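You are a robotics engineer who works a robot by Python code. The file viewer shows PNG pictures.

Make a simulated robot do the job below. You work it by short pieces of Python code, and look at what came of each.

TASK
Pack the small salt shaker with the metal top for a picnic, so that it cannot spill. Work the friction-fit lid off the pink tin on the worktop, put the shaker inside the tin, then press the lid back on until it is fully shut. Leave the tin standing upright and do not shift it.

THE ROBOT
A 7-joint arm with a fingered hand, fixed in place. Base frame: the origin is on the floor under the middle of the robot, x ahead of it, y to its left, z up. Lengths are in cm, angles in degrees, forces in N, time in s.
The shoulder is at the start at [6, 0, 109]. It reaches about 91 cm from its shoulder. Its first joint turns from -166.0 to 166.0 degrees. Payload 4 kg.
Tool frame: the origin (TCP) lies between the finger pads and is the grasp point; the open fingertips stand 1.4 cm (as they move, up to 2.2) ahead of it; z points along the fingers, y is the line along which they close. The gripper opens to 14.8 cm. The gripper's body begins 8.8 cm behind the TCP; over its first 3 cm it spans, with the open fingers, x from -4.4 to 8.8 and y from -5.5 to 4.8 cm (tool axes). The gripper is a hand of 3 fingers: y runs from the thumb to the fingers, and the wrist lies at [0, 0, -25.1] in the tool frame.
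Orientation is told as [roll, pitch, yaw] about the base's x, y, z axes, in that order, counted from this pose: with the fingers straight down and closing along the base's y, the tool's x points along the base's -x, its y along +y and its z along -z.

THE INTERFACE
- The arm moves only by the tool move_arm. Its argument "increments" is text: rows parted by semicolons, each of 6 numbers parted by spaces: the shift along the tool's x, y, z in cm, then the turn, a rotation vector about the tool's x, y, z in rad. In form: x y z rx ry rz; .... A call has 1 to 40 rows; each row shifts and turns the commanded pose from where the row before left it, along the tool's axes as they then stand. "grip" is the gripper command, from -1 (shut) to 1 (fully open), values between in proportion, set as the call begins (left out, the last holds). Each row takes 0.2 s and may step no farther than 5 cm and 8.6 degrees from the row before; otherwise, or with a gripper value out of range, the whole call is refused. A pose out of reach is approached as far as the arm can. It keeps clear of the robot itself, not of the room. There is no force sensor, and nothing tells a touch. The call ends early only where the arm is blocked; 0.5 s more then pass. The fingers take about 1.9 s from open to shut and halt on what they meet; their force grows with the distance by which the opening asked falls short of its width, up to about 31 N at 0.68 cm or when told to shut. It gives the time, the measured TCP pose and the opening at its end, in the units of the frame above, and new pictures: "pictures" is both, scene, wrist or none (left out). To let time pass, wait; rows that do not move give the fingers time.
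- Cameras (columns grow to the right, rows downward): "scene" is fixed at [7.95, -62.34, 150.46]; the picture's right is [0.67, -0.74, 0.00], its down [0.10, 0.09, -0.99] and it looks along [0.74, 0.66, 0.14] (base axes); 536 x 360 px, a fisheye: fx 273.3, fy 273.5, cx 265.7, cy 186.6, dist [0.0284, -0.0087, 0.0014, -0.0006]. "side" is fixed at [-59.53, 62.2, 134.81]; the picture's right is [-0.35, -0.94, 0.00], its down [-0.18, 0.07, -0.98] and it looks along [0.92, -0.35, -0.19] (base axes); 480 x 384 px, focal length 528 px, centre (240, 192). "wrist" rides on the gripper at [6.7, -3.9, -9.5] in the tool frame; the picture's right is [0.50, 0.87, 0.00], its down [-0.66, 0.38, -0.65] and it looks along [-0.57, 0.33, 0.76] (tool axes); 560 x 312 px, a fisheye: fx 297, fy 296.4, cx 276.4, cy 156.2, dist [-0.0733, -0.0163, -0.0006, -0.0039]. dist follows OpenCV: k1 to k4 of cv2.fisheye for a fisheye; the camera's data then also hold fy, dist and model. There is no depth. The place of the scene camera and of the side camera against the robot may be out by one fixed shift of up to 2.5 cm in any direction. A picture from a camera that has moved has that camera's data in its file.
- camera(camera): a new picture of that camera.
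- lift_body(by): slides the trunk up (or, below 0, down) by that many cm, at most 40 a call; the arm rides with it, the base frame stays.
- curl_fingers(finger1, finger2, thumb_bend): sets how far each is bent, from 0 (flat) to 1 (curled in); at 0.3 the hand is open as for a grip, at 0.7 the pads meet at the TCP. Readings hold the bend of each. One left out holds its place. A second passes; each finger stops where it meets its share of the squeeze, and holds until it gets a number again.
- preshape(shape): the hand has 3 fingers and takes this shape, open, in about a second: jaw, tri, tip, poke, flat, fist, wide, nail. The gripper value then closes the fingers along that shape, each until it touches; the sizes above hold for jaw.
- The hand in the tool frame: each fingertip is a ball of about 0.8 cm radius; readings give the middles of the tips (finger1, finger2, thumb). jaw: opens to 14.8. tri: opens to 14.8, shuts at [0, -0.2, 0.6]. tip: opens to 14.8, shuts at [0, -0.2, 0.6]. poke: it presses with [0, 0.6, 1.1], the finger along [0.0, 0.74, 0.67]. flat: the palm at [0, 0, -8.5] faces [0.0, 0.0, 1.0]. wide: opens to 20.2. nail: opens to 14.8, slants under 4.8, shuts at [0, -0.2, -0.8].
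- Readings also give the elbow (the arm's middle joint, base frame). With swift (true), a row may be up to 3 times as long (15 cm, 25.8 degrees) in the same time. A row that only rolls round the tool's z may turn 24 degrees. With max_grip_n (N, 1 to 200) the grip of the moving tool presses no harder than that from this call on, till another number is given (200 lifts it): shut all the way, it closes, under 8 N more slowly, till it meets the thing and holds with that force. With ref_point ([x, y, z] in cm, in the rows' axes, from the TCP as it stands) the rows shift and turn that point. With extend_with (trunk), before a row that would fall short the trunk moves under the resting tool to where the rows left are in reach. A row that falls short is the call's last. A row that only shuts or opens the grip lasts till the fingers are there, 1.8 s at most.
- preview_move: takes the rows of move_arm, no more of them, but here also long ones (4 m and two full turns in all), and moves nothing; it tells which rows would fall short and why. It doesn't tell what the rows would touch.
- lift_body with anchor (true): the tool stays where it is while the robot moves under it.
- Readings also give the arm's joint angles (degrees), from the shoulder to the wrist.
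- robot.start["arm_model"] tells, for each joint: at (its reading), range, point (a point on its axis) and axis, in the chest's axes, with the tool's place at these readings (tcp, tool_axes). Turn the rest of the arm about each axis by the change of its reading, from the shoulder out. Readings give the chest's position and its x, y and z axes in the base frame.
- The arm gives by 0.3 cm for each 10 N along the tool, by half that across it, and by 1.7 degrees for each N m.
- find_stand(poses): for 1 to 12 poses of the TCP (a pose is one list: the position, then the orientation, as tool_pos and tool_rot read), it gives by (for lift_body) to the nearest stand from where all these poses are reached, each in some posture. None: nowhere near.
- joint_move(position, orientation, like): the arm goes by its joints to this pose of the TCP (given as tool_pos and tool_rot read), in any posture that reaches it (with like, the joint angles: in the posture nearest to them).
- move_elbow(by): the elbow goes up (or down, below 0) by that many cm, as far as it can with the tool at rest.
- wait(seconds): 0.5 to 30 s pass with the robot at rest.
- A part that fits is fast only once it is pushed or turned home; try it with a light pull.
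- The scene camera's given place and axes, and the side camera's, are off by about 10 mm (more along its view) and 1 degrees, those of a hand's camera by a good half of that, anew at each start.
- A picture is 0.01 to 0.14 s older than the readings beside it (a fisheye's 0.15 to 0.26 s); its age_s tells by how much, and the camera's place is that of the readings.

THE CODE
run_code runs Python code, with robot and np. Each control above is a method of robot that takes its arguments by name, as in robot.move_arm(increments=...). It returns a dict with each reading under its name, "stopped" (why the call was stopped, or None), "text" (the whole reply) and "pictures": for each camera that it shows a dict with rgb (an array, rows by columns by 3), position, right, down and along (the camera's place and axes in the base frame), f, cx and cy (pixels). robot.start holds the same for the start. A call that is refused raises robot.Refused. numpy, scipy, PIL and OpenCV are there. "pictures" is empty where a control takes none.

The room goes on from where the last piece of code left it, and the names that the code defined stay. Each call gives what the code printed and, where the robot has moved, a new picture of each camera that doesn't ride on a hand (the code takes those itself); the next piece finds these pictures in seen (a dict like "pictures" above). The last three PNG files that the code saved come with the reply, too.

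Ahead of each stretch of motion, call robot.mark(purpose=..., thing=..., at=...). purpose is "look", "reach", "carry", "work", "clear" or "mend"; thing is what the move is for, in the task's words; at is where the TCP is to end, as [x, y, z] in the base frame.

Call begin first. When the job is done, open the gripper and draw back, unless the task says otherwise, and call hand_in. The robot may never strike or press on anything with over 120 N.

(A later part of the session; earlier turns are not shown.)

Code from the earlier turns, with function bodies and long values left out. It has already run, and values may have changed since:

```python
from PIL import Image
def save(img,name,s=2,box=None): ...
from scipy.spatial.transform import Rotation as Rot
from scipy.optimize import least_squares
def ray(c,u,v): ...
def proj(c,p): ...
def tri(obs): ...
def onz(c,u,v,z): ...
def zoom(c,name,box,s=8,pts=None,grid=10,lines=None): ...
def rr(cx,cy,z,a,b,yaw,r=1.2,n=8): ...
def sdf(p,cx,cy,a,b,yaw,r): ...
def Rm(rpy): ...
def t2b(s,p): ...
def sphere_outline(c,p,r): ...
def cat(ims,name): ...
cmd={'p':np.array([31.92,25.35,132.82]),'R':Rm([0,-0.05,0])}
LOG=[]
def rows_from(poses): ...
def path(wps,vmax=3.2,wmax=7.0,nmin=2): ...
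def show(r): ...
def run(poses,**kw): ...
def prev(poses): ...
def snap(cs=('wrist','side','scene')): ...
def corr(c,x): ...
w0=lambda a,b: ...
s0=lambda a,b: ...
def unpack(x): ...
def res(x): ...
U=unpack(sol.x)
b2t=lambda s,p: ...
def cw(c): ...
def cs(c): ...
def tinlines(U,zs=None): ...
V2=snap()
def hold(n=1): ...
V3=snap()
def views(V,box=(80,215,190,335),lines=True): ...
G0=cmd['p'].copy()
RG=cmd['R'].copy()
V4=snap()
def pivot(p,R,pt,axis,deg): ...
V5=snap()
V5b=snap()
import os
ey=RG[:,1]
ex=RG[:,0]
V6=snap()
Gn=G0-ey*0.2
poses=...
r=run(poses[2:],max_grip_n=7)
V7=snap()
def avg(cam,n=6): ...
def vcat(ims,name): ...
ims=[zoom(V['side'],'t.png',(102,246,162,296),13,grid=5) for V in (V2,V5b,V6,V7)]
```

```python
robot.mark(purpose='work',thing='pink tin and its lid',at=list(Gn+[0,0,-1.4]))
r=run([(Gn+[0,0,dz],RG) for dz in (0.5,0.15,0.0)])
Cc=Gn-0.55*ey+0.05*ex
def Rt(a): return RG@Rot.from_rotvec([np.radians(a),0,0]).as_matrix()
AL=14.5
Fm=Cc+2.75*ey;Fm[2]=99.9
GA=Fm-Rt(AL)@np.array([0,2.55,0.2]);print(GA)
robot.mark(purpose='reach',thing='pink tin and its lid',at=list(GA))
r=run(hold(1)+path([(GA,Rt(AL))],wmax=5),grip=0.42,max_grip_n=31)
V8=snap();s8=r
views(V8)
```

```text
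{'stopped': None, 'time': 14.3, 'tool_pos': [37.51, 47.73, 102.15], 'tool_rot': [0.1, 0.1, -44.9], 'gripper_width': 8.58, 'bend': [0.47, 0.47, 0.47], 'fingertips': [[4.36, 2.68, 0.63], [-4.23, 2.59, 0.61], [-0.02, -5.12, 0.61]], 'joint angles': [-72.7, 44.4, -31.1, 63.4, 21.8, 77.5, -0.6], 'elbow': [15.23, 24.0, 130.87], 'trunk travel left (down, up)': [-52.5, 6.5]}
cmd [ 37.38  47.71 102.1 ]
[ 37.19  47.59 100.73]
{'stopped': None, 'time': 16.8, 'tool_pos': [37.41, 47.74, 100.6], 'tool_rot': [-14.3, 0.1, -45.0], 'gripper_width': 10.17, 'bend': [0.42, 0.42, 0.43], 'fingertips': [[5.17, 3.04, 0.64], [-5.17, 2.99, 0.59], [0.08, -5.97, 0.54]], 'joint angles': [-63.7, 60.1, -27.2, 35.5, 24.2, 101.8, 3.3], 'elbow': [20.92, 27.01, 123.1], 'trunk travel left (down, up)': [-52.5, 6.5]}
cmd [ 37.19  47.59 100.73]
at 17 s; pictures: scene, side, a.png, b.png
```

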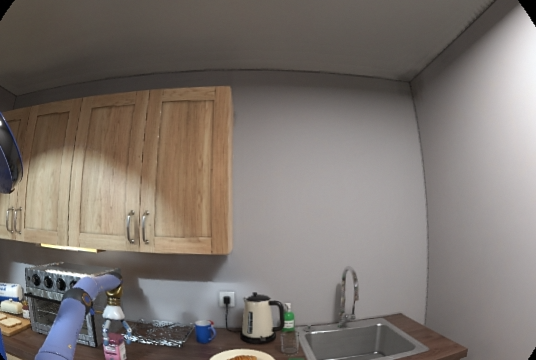

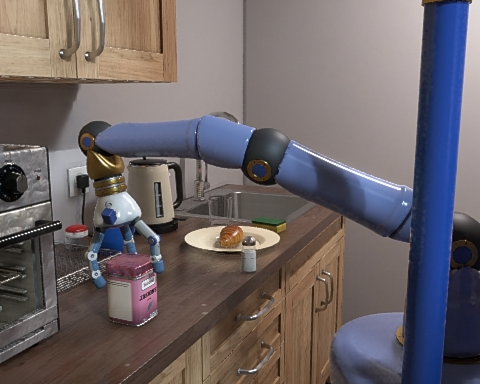

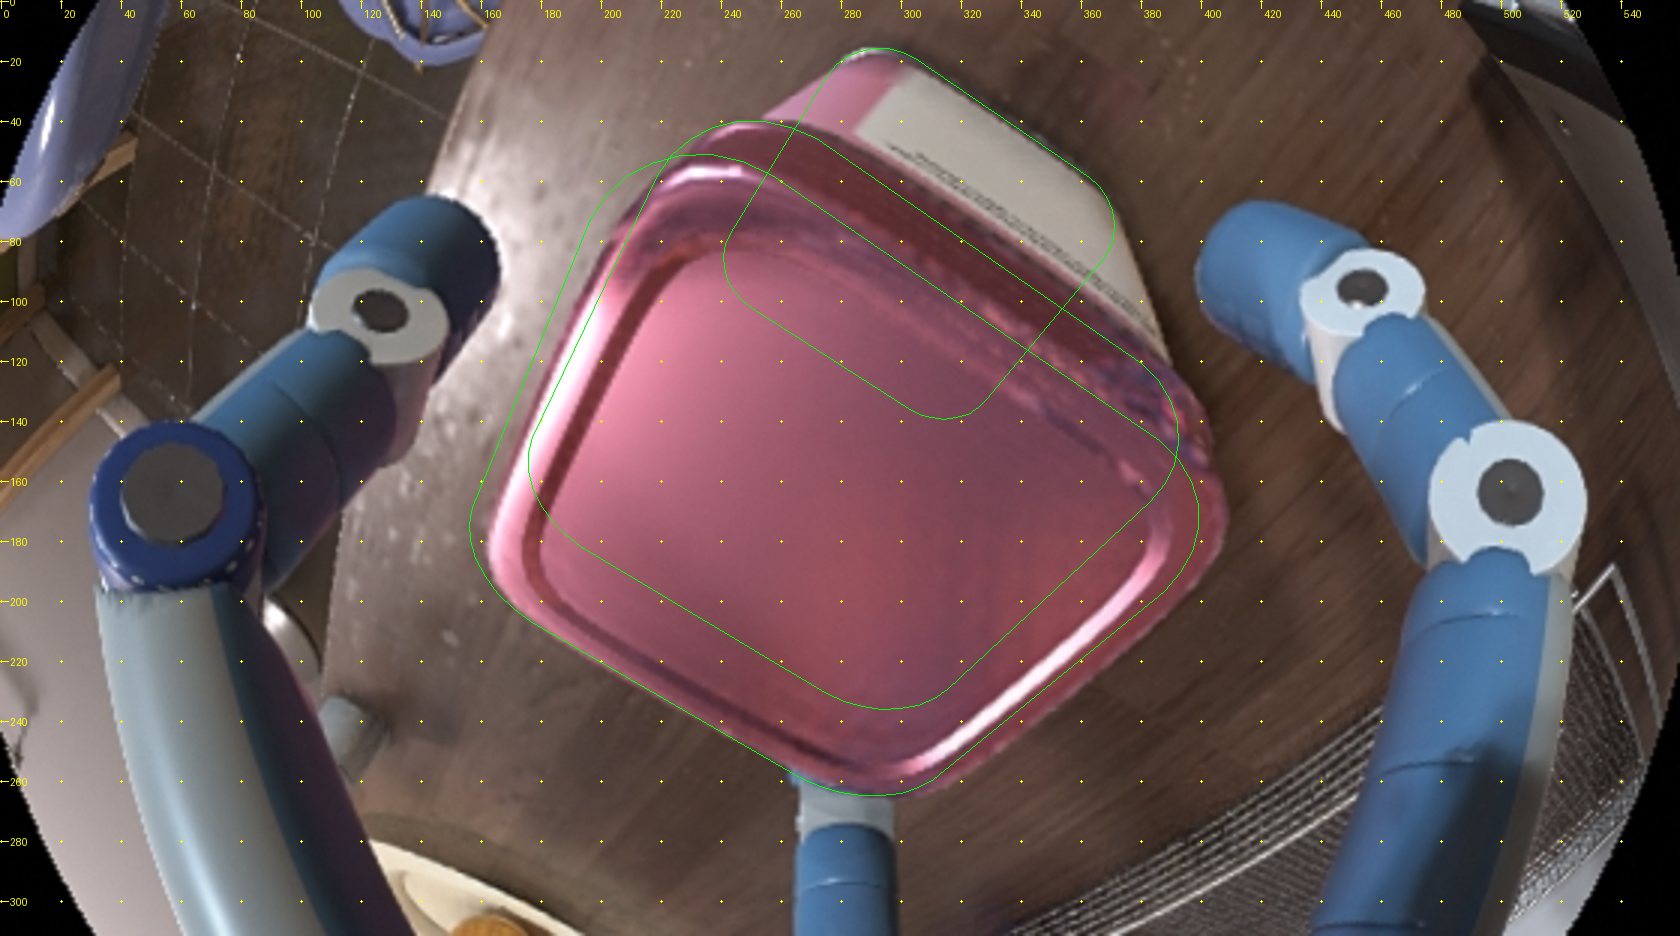

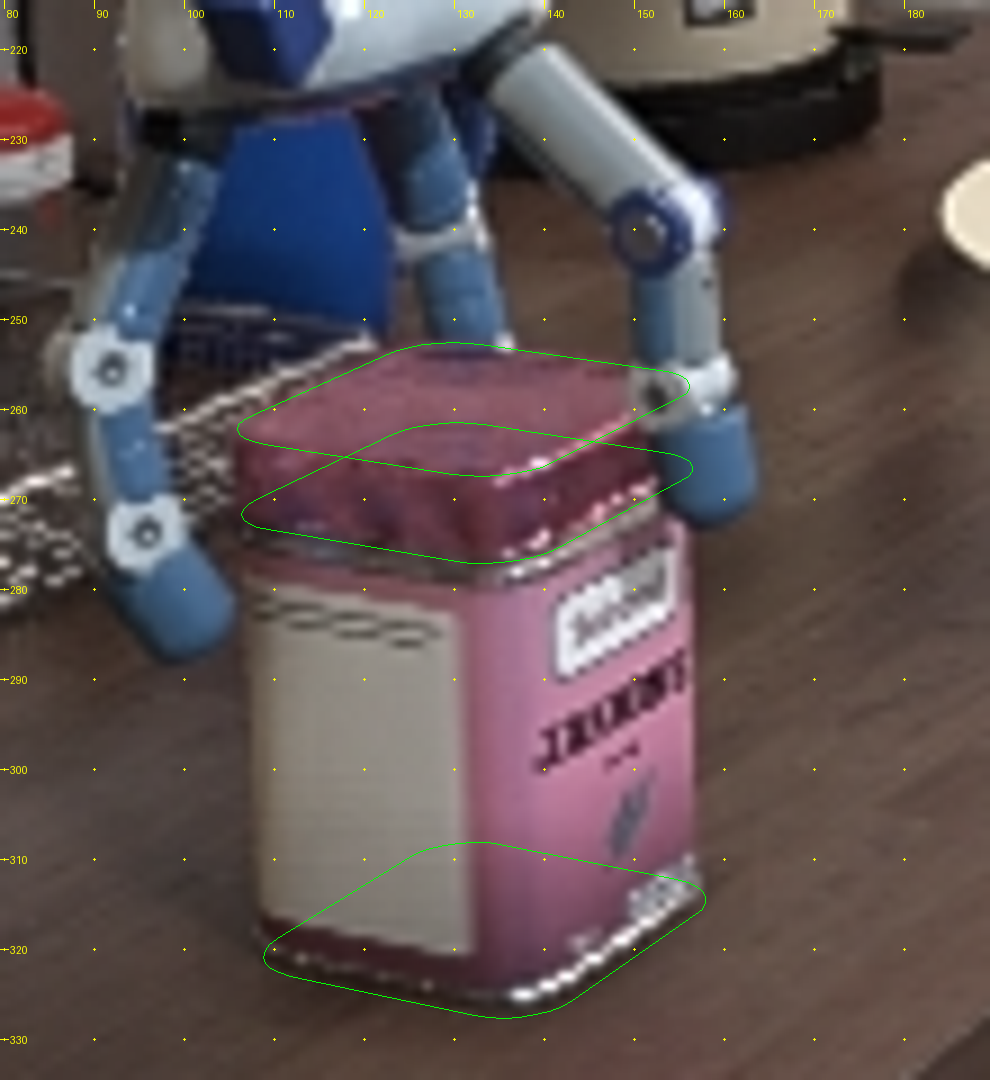

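```python
r=run(hold(2),grip=-1,max_grip_n=31)
robot.mark(purpose='work',thing='lid of the pink tin',at=list(GA+[0,0,-0.9]))
def load(dz,da,dy): return (GA+[0,0,-dz]-ey*dy,Rt(AL+da))
r=run([load(0.25,0.7,0.05),load(0.5,2,0.15),load(0.7,3.5,0.22),load(0.8,5,0.3)])
V9=snap();s9=r
views(V9)
```

```text
{'stopped': None, 'time': 22.3, 'tool_pos': [37.41, 47.71, 100.63], 'tool_rot': [-14.1, 0.1, -45.0], 'gripper_width': 7.51, 'bend': [0.5, 0.49, 0.49], 'fingertips': [[3.84, 2.41, 0.5], [-4.17, 2.43, 0.65], [-0.02, -4.4, 0.47]], 'joint angles': [-63.7, 59.9, -27.2, 35.8, 24.2, 101.6, 3.3], 'elbow': [21.04, 27.06, 122.78], 'trunk travel left (down, up)': [-52.5, 6.5]}
cmd [ 37.19  47.59 100.73]
{'stopped': None, 'time': 23.6, 'tool_pos': [37.41, 47.62, 100.6], 'tool_rot': [-17.4, 0.0, -44.9], 'gripper_width': 7.46, 'bend': [0.5, 0.49, 0.49], 'fingertips': [[3.9, 2.17, 0.49], [-4.06, 2.32, 0.48], [-0.02, -4.4, 0.47]], 'joint angles': [-58.5, 70.1, -25.9, 14.4, 26.8, 114.2, 7.7], 'elbow': [24.5, 26.93, 117.34], 'trunk travel left (down, up)': [-52.5, 6.5]}
cmd [36.98 47.38 99.93]
at 24 s; pictures: scene, side, a.png, b.png
```

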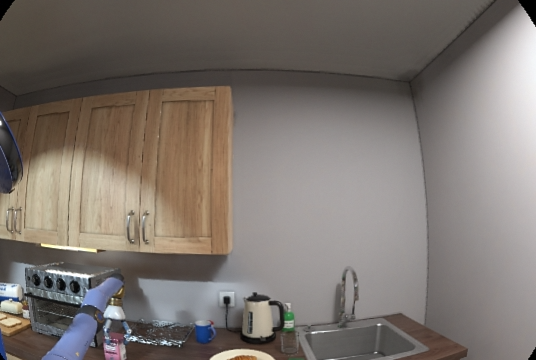

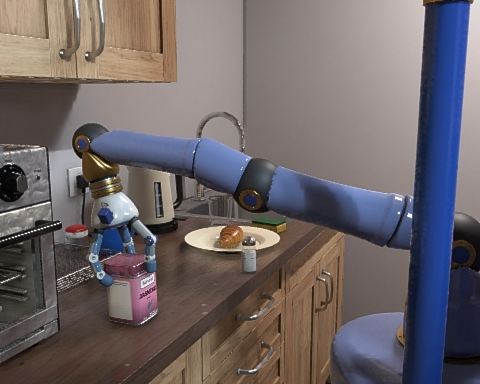

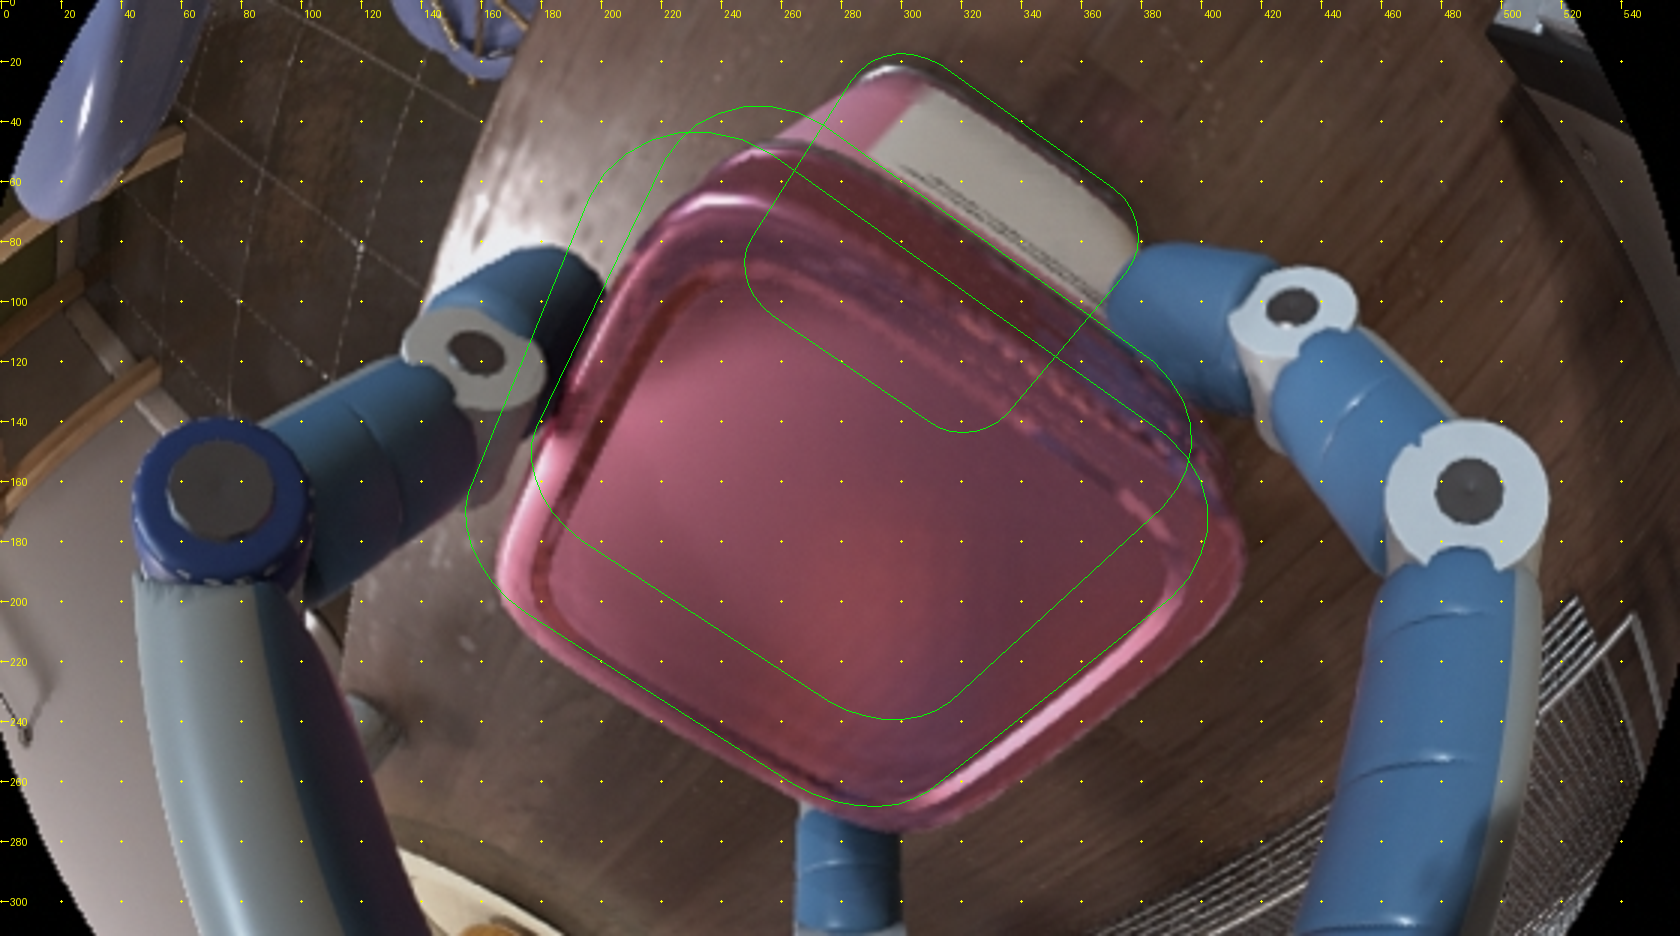

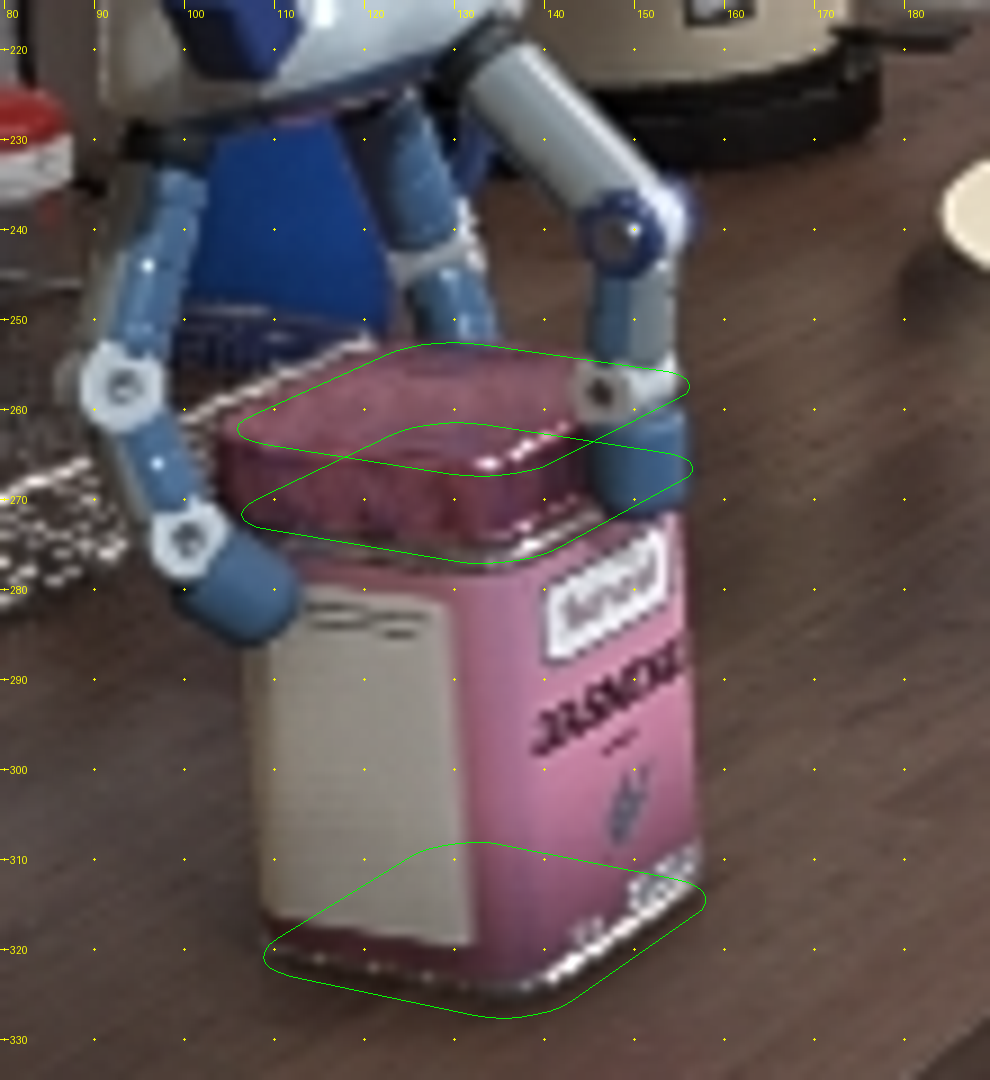

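```python
r=run([load(0.87,5,0.5),load(0.95,5,0.72),load(1.0,5,0.95),load(1.02,5,1.15)])
V10=snap();s10=r
views(V10)
```

```text
{'stopped': None, 'time': 24.9, 'tool_pos': [36.69, 47.09, 100.3], 'tool_rot': [-17.1, 0.2, -44.9], 'gripper_width': 7.44, 'bend': [0.5, 0.49, 0.49], 'fingertips': [[4.03, 2.18, 0.51], [-4.06, 2.12, 0.5], [-0.02, -4.4, 0.47]], 'joint angles': [-62.1, 61.5, -24.1, 33.0, 22.5, 105.0, 4.2], 'elbow': [21.87, 27.11, 122.07], 'trunk travel left (down, up)': [-52.5, 6.5]}
cmd [36.37 46.78 99.71]
at 25 s; pictures: scene, side, a.png, b.png
```

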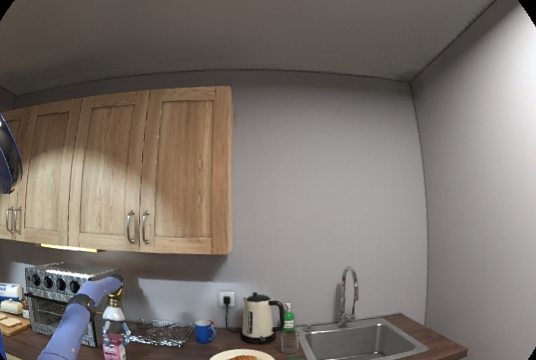

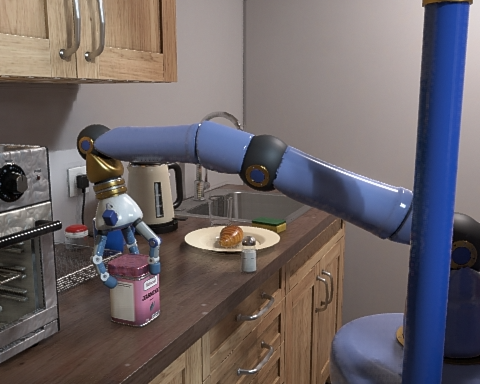

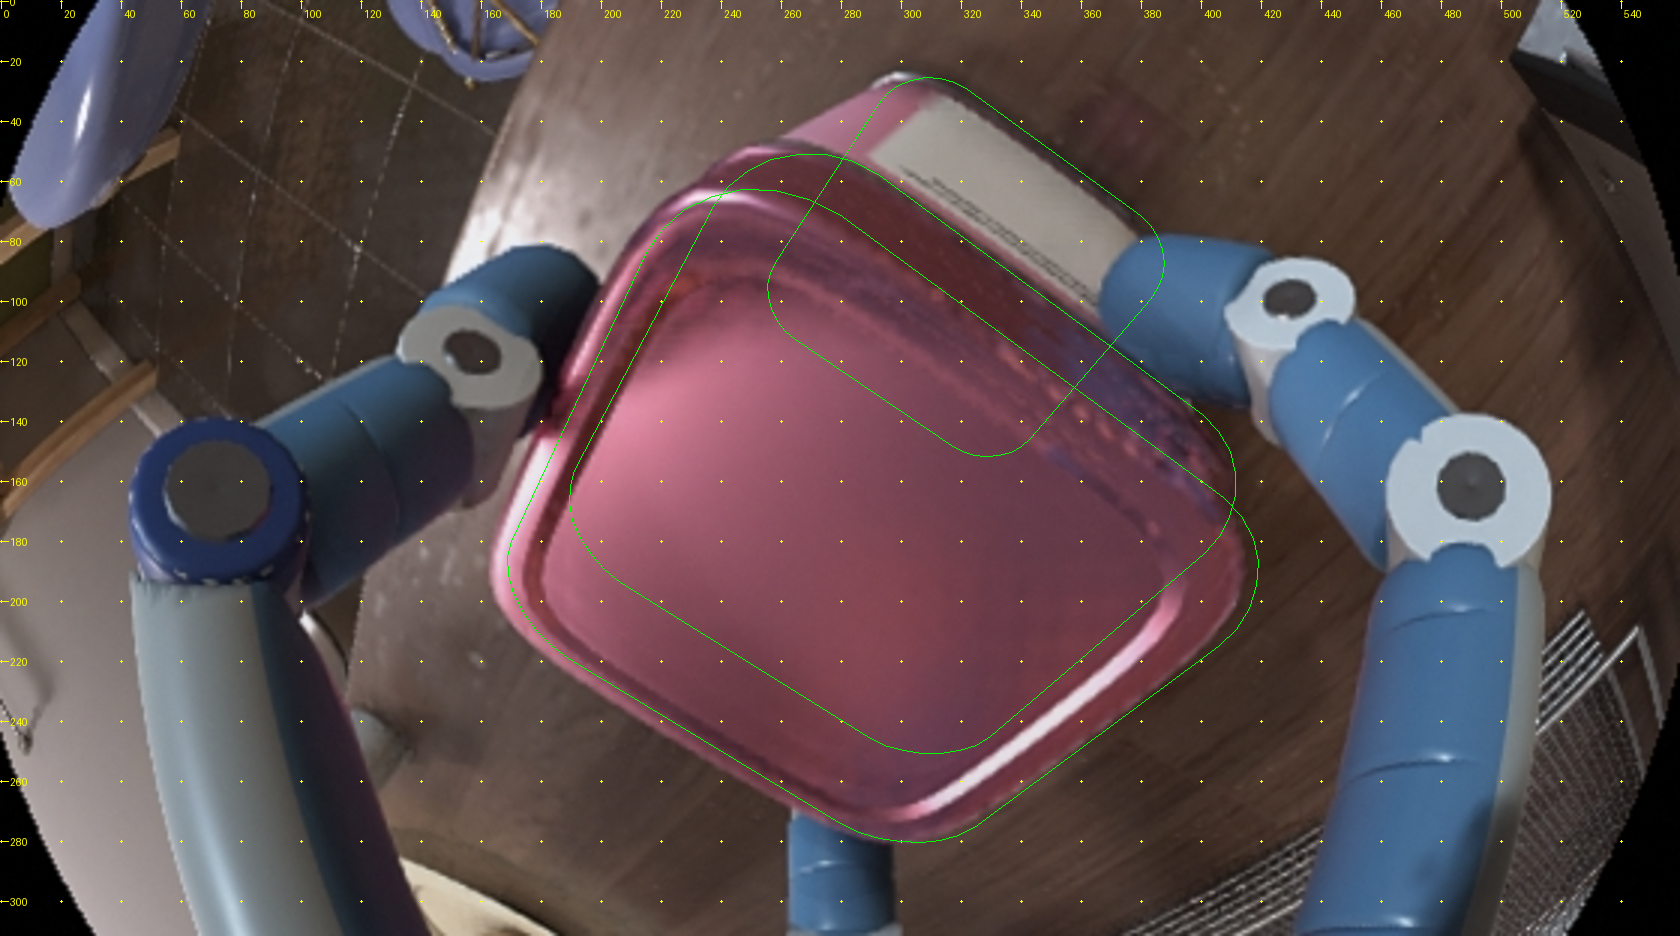

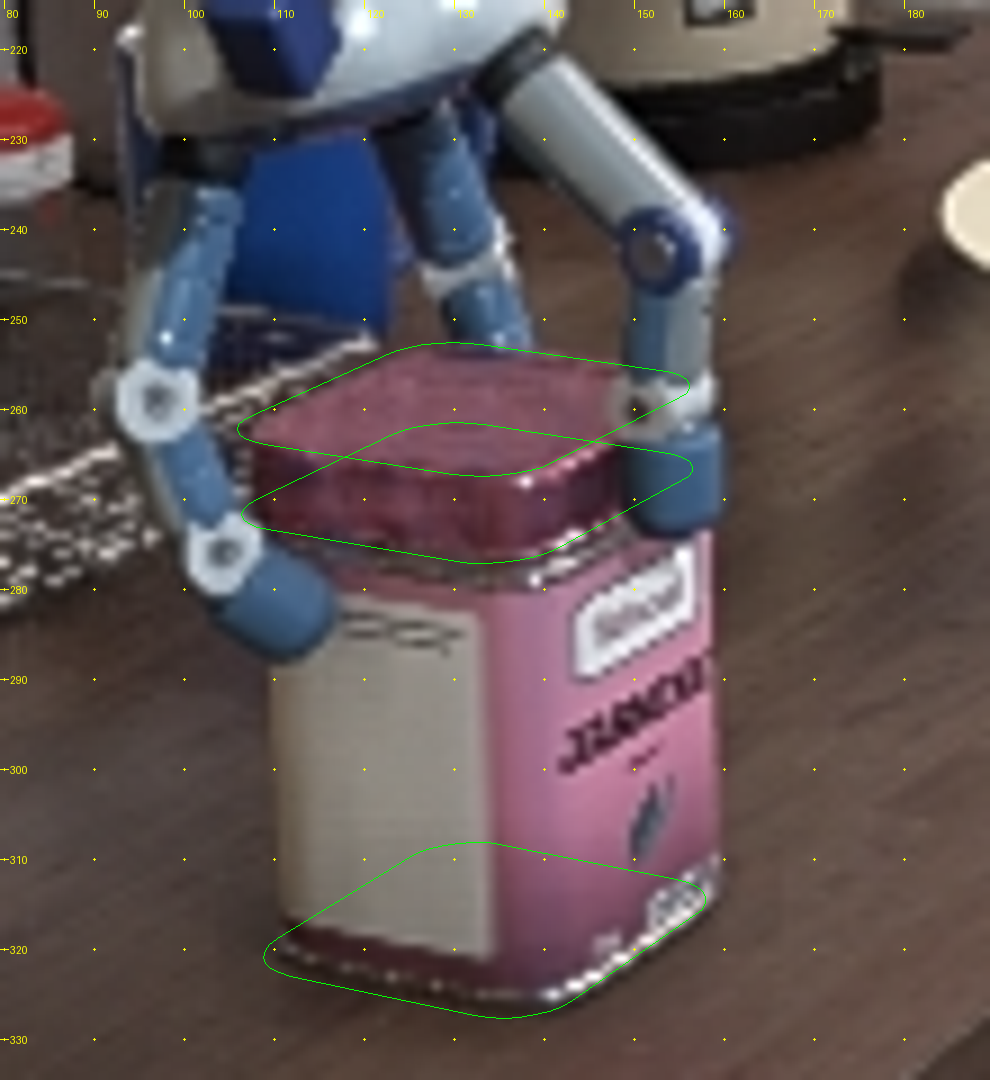

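```python
def seam(Vs,box=(102,246,162,296),s=13):
    ims=[zoom(V['side'],'t.png',box,s,grid=5) for V in Vs]
    cat(ims,'a.png')
    ims=[zoom(V['wrist'],'t.png',(200,15,330,105),6,grid=10) for V in Vs]
    cat(ims,'b.png');os.remove('t.png')
seam([V9,V10])
for n,V,u in (('8',V8,125),('9',V9,124),('10',V10,128)):
    im=V['side']['rgb'].astype(float)
    print(n,'R',im[258:290,u:u+5,0].mean(1).round().astype(int))
    print(n,'G',im[258:290,u:u+5,1].mean(1).round().astype(int))
```

```text
8 R [140 139 135 132 118 128 122 123 116 115  93  89  89  93  95  92  92  88  79  74  79  84 123 122 137 164 132 141 131 152 152 151]
8 G [ 94  91  88  86  74  84  79  80  71  70  49  49  50  54  56  53  54  56  58  62  67  60  87  84 109 149 123 135 125 147 147 146]
9 R [137 132 128 126 121 112 119  97 115 102  96  94  94  96  95  90  91  80  75  83  90 125 122 149 162 123 152 128 154 152 151 151]
9 G [ 92  88  84  83  80  73  80  56  71  58  54  53  54  56  55  52  59  60  62  66  61  86  84 123 148 115 146 122 148 146 146 145]
10 R [129 126 128 130 117 130 123 129 121 104  87  89  90  95  87  85  85  90  84  76  75  81 114 121 124 164 150 128 142 147 153 153]
10 G [ 85  80  82  85  73  86  80  87  80  62  45  48  49  54  47  46  47  54  57  62  64  63  81  81  91 145 140 120 135 140 147 146]
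at 25 s; pictures: a.png, b.png
```

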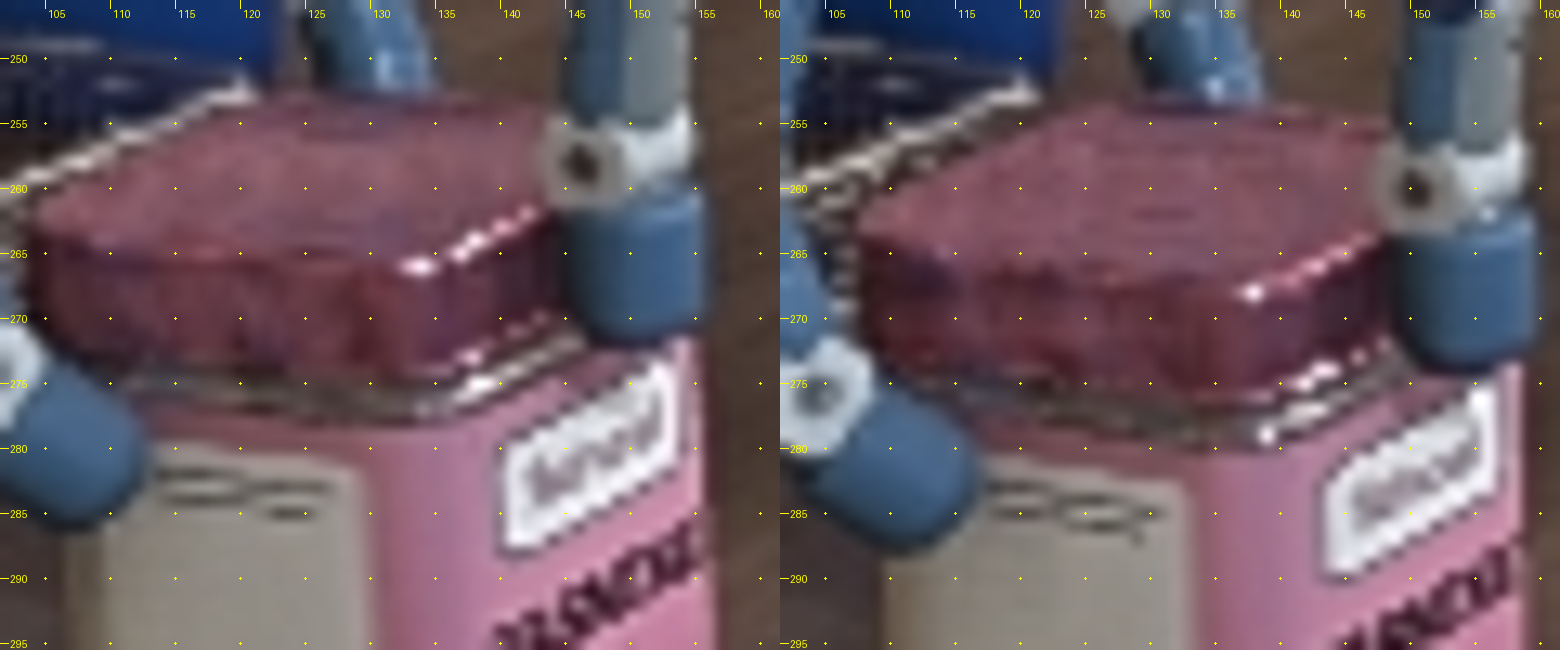

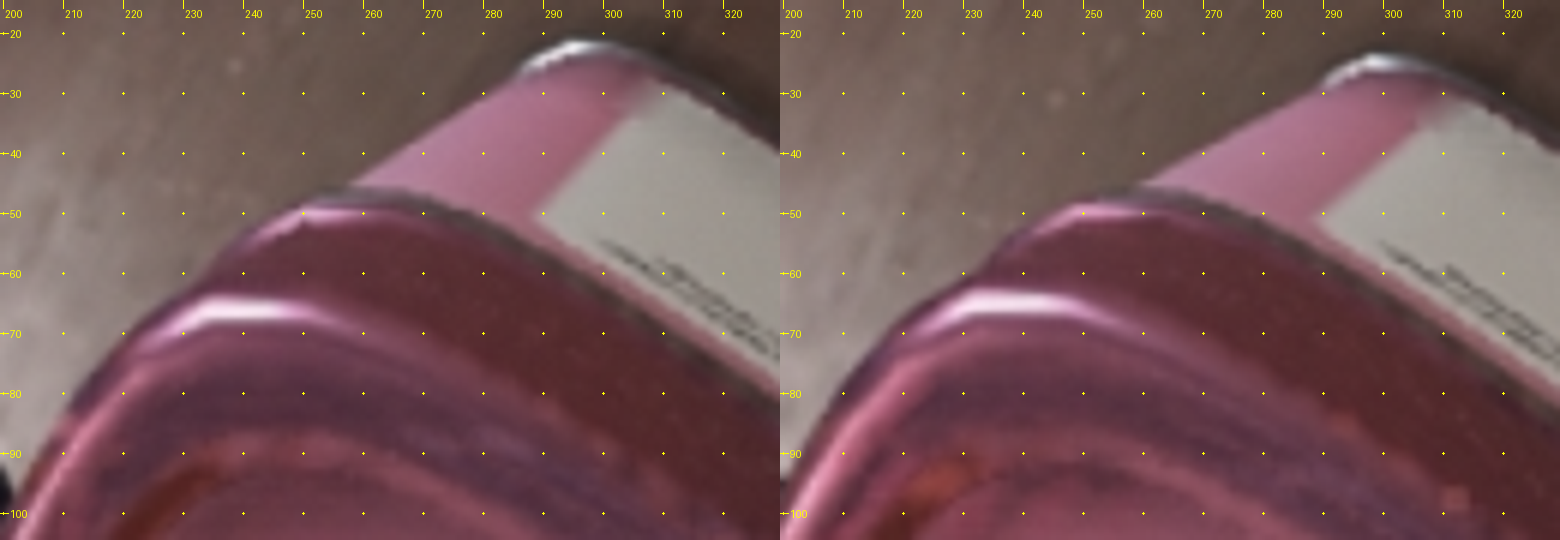

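```python
poses=[load(1.15,5.5,1.17),load(1.27,6.3,1.2),load(1.33,7.2,1.25),load(1.36,8,1.3)]
prev(poses)
r=run(poses)
V11=snap();s11=r
views(V11)
def prof(V,u):
    im=V['side']['rgb'].astype(float)
    print('R',im[255:290,u:u+5,0].mean(1).round().astype(int));print('G',im[255:290,u:u+5,1].mean(1).round().astype(int))
prof(V11,128)
```

```text
every row is in reach
fingertips at the last pose, as now bent (base frame): [[34.9, 50.8, 98.0], [40.6, 45.0, 98.0], [33.4, 43.6, 100.6]]
{'stopped': None, 'time': 26.1, 'tool_pos': [36.7, 47.13, 100.21], 'tool_rot': [-20.1, -0.2, -45.2], 'gripper_width': 7.44, 'bend': [0.51, 0.49, 0.49], 'fingertips': [[3.99, 2.0, 0.38], [-4.16, 2.04, 0.38], [-0.02, -4.4, 0.47]], 'joint angles': [-54.9, 70.3, 3.5, 14.2, 0.8, 115.2, 12.0], 'elbow': [24.81, 27.25, 116.99], 'trunk travel left (down, up)': [-52.5, 6.5]}
cmd [36.27 46.67 99.37]
R [116 117 111 121 126 127 128 118 128 127 125 116 113  88  91  90  92  88  89  89  85  75  73  83  82 121 121 131 162 138 140 139 150 152 152]
G [ 82  80  72  80  84  84  85  76  87  86  85  73  69  46  50  50  51  48  49  50  51  51  60  70  58  84  81 100 144 128 132 131 143 145 145]
at 26 s; pictures: scene, side, a.png, b.png
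```

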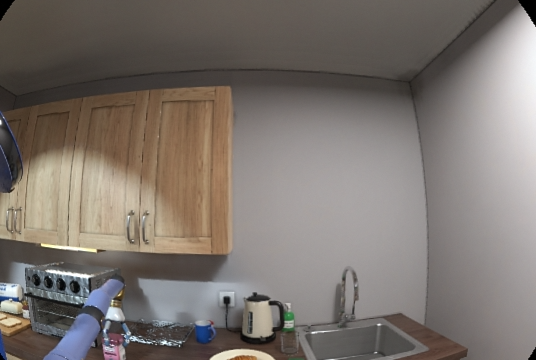

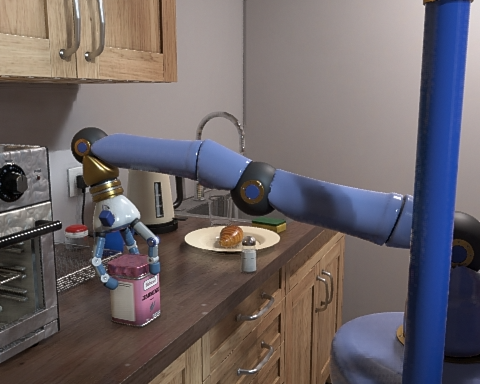

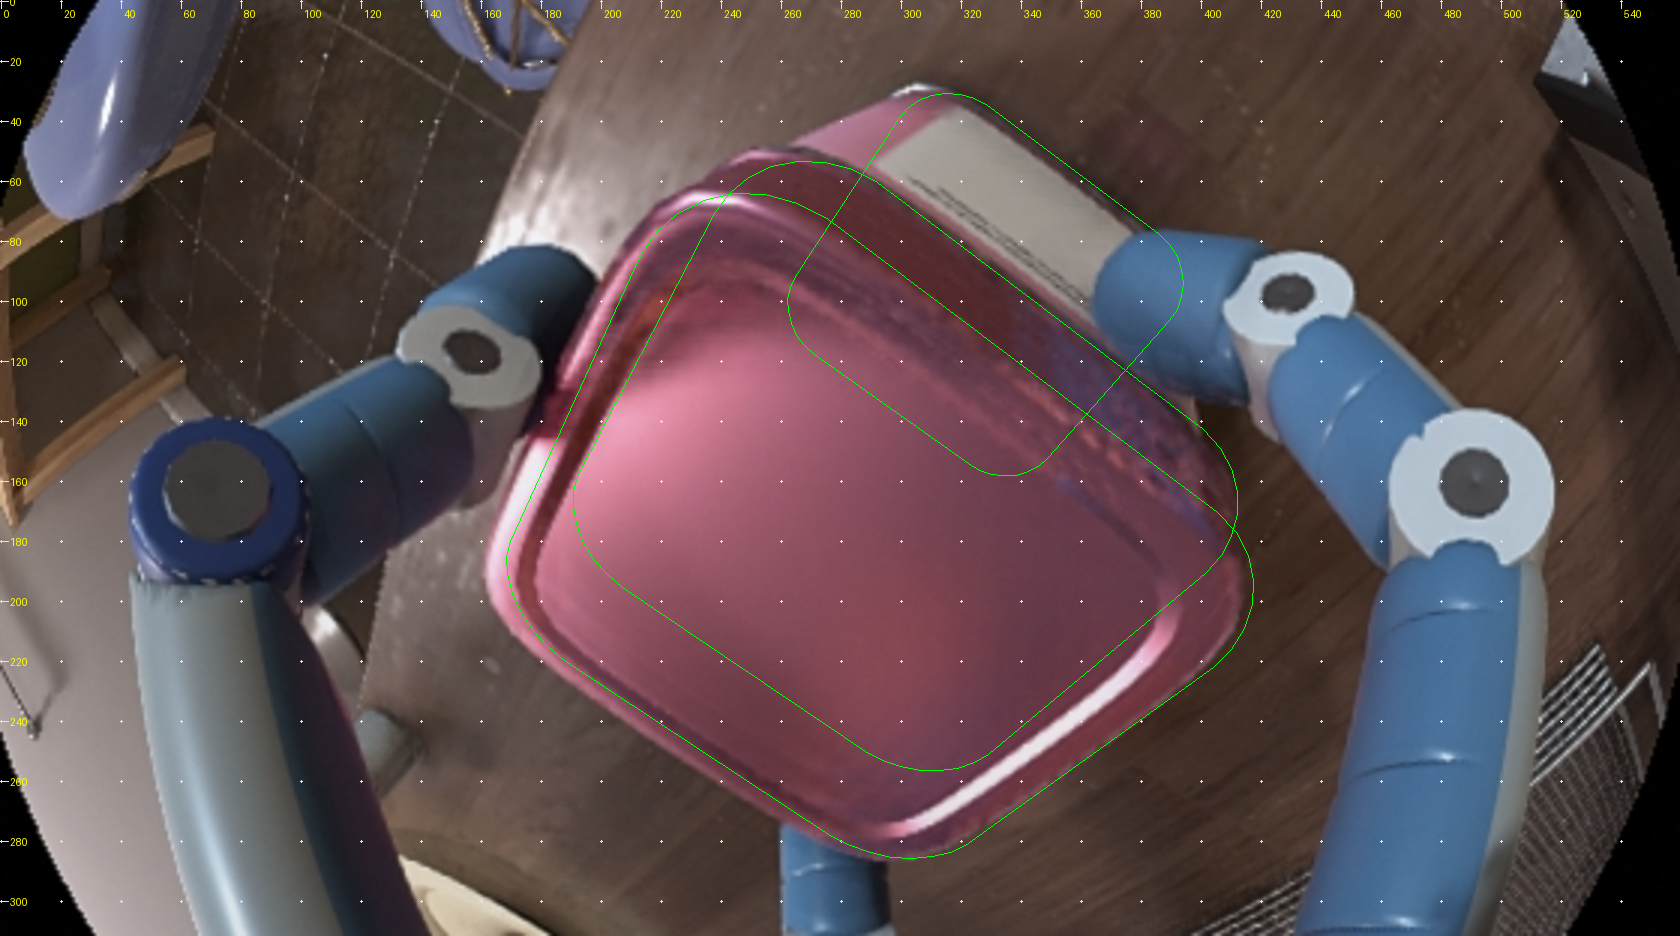

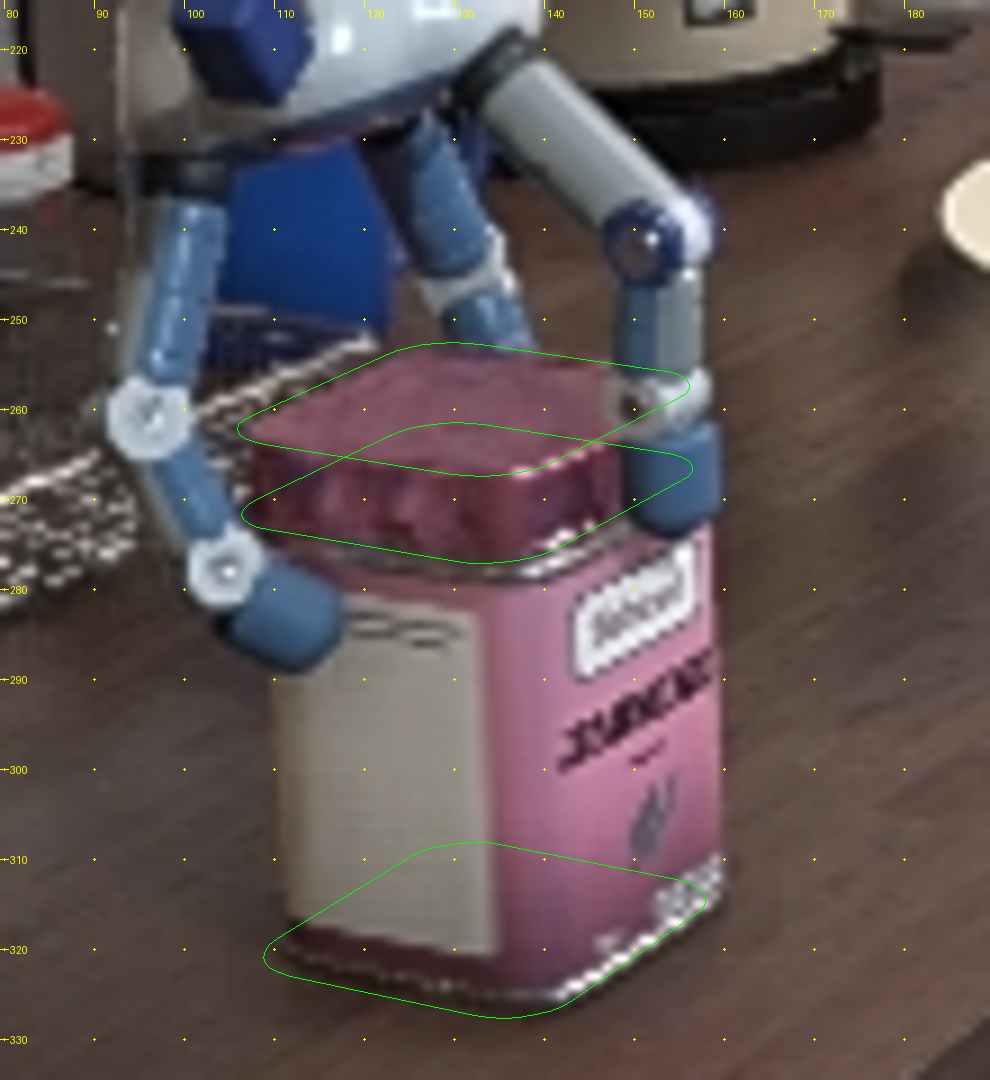

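```python
pn=np.array([36.47,46.98,100.25])
r=run([(cmd['p']*0.5+pn*0.5,Rt(21)),(pn,Rt(19.3))])
C2=Cc-0.6*ey
AL2=9
Fm2=C2.copy();Fm2[2]=99.5
GB=Fm2-Rt(AL2)@np.array([0,2.4,0.2]);print(GB)
robot.mark(purpose='reach',thing='pink tin and its lid',at=list(GB))
r=run(hold(2)+path([(GB,Rt(AL2))],wmax=5,vmax=1.5),grip=0.42)
V12=snap();s12=r
views(V12)
```

```text
{'stopped': None, 'time': 26.8, 'tool_pos': [36.69, 46.97, 100.29], 'tool_rot': [-18.7, -0.1, -45.2], 'gripper_width': 7.42, 'bend': [0.5, 0.49, 0.5], 'fingertips': [[3.99, 2.0, 0.38], [-4.24, 2.09, 0.48], [0.05, -4.3, 0.5]], 'joint angles': [-55.4, 62.6, 0.3, 29.1, 3.1, 106.6, 11.3], 'elbow': [23.98, 26.03, 121.44], 'trunk travel left (down, up)': [-52.5, 6.5]}
cmd [ 36.47  46.98 100.25]
[ 34.87  45.28 100.07]
{'stopped': None, 'time': 29.9, 'tool_pos': [35.05, 45.2, 100.01], 'tool_rot': [-8.9, 0.0, -45.1], 'gripper_width': 10.37, 'bend': [0.42, 0.41, 0.42], 'fingertips': [[5.18, 2.93, 0.61], [-5.28, 3.08, 0.56], [0.04, -6.12, 0.51]], 'joint angles': [-56.6, 43.0, -0.2, 64.9, 1.9, 80.8, 11.2], 'elbow': [20.19, 21.48, 131.47], 'trunk travel left (down, up)': [-52.5, 6.5]}
cmd [ 34.87  45.28 100.07]
at 30 s; pictures: scene, side, a.png, b.png
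```

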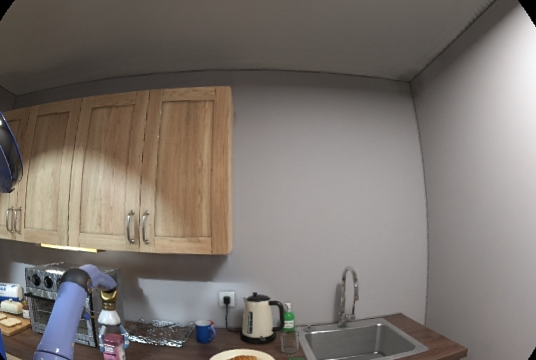

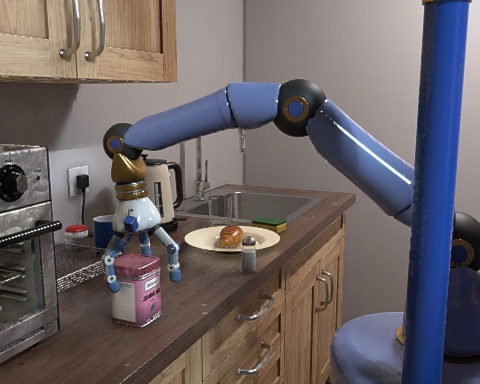

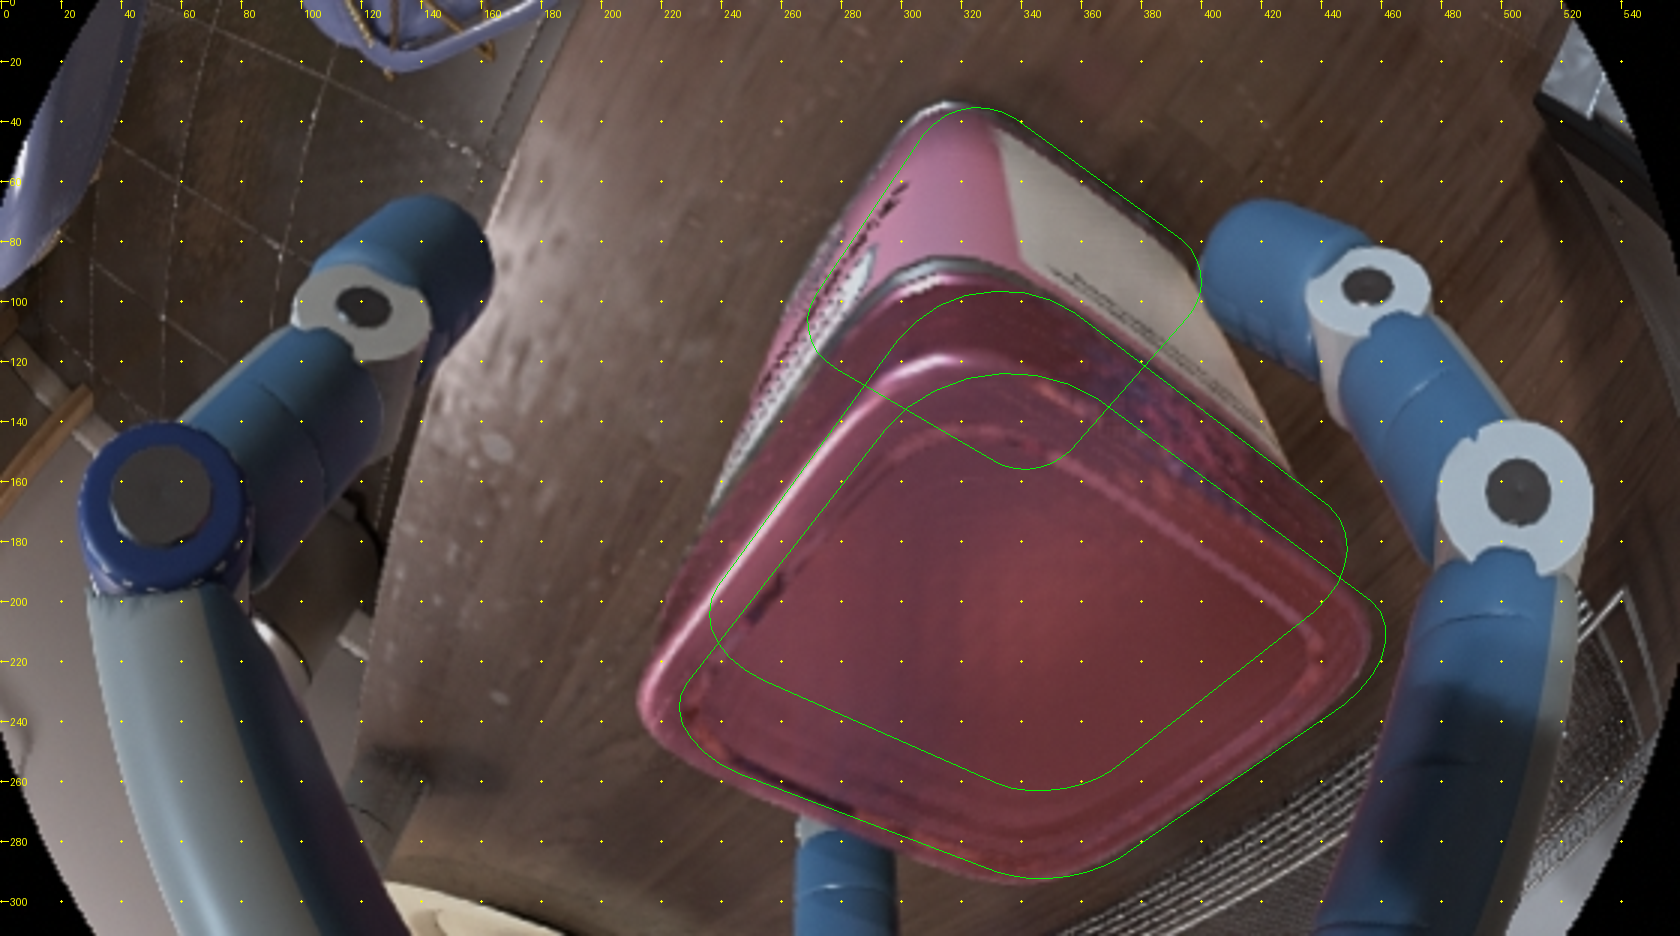

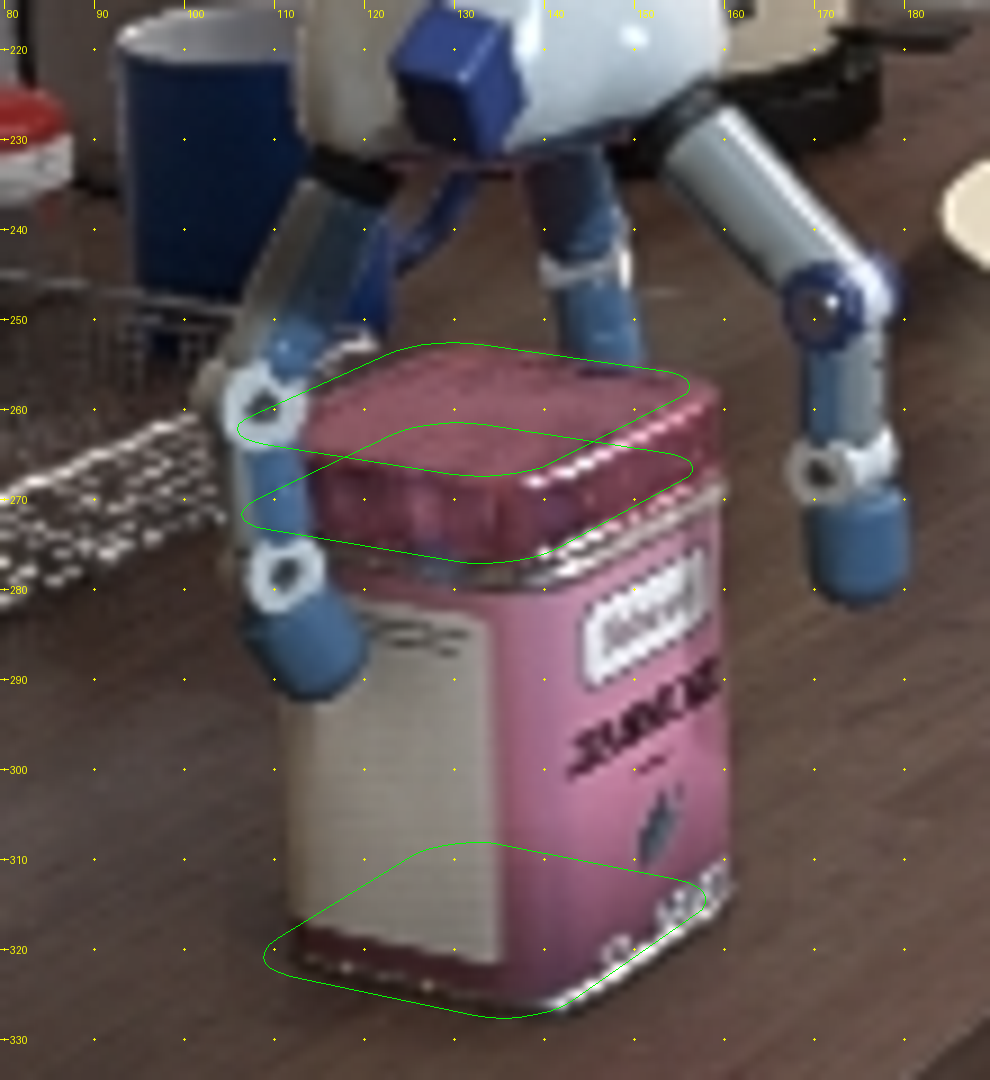

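```python
def fitlid(c,px,z=None,free=False):
    cx,cy,z0,a,yaw,rc=U['T'];z=z0 if z is None else z
    def f(x):
        q=np.array([onz(c,u,v,x[3] if free else z) for u,v in px]);return sdf(q,x[0],x[1],a,a,x[2],rc)
    q=np.array([onz(c,u,v,z) for u,v in px]).mean(0)
    s=least_squares(f,[q[0],q[1],yaw]+([z] if free else []),loss='soft_l1',f_scale=0.05);print(s.x,np.abs(s.fun).max().round(2));return s.x
px=[(213,232),(217,243),(230,253),(260,268),(300,284),(330,293),(350,293.5),(370,287),(410,262),(440,238),(455,220),(455,205),(445,194),(400,161),(350,127),(325,118),(305,120),(290,132),(260,168),(230,206)]
x=fitlid(cw(V12['wrist']),px);x=fitlid(cw(V12['wrist']),px,free=True)
tc=np.array([x[0],x[1],0])
for name,t in zip(('f1','f2','th'),t2b(s12,[[4.15,2.4,.2],[-4.15,2.4,.2],[0,-2,.2]])):
    print(name,(t-tc)@ex,(t-tc)@ey,t[2])
for s in LOG: print(s['bend'],[round(float(np.hypot(*t[:2])),2) for t in s['fingertips']])
```

```text
[ 36.93  47.16 -45.28] 0.34
[ 36.72  47.2  -45.49 103.06] 0.13
f1 3.9072647993949685 -0.25278177331771967 99.4411030997274
f2 -4.392735200605039 -0.25278177331771634 99.4411030997274
th -0.24273520060503326 -4.599805182703029 100.12182879944507
[0.37, 0.37, 0.38] [6.88, 6.91, 6.89]
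[0.42, 0.42, 0.42] [6.1, 6.14, 6.2]
[0.47, 0.48, 0.46] [5.1, 4.79, 5.22]
[0.48, 0.48, 0.47] [4.99, 4.79, 5.22]
[0.47, 0.48, 0.47] [4.99, 4.92, 4.91]
[0.47, 0.48, 0.48] [5.06, 4.88, 4.96]
[0.47, 0.48, 0.47] [5.03, 4.85, 4.96]
[0.47, 0.47, 0.47] [5.12, 4.96, 5.12]
[0.47, 0.47, 0.47] [5.12, 4.96, 5.12]
[0.42, 0.42, 0.43] [6.0, 5.97, 5.97]
[0.5, 0.49, 0.49] [4.53, 4.83, 4.4]
[0.5, 0.49, 0.49] [4.46, 4.68, 4.4]
[0.5, 0.49, 0.49] [4.58, 4.58, 4.4]
[0.51, 0.49, 0.49] [4.46, 4.63, 4.4]
[0.5, 0.49, 0.5] [4.46, 4.73, 4.3]
[0.42, 0.41, 0.42] [5.95, 6.11, 6.12]
at 30 s; pictures: none, as the robot has not moved
```

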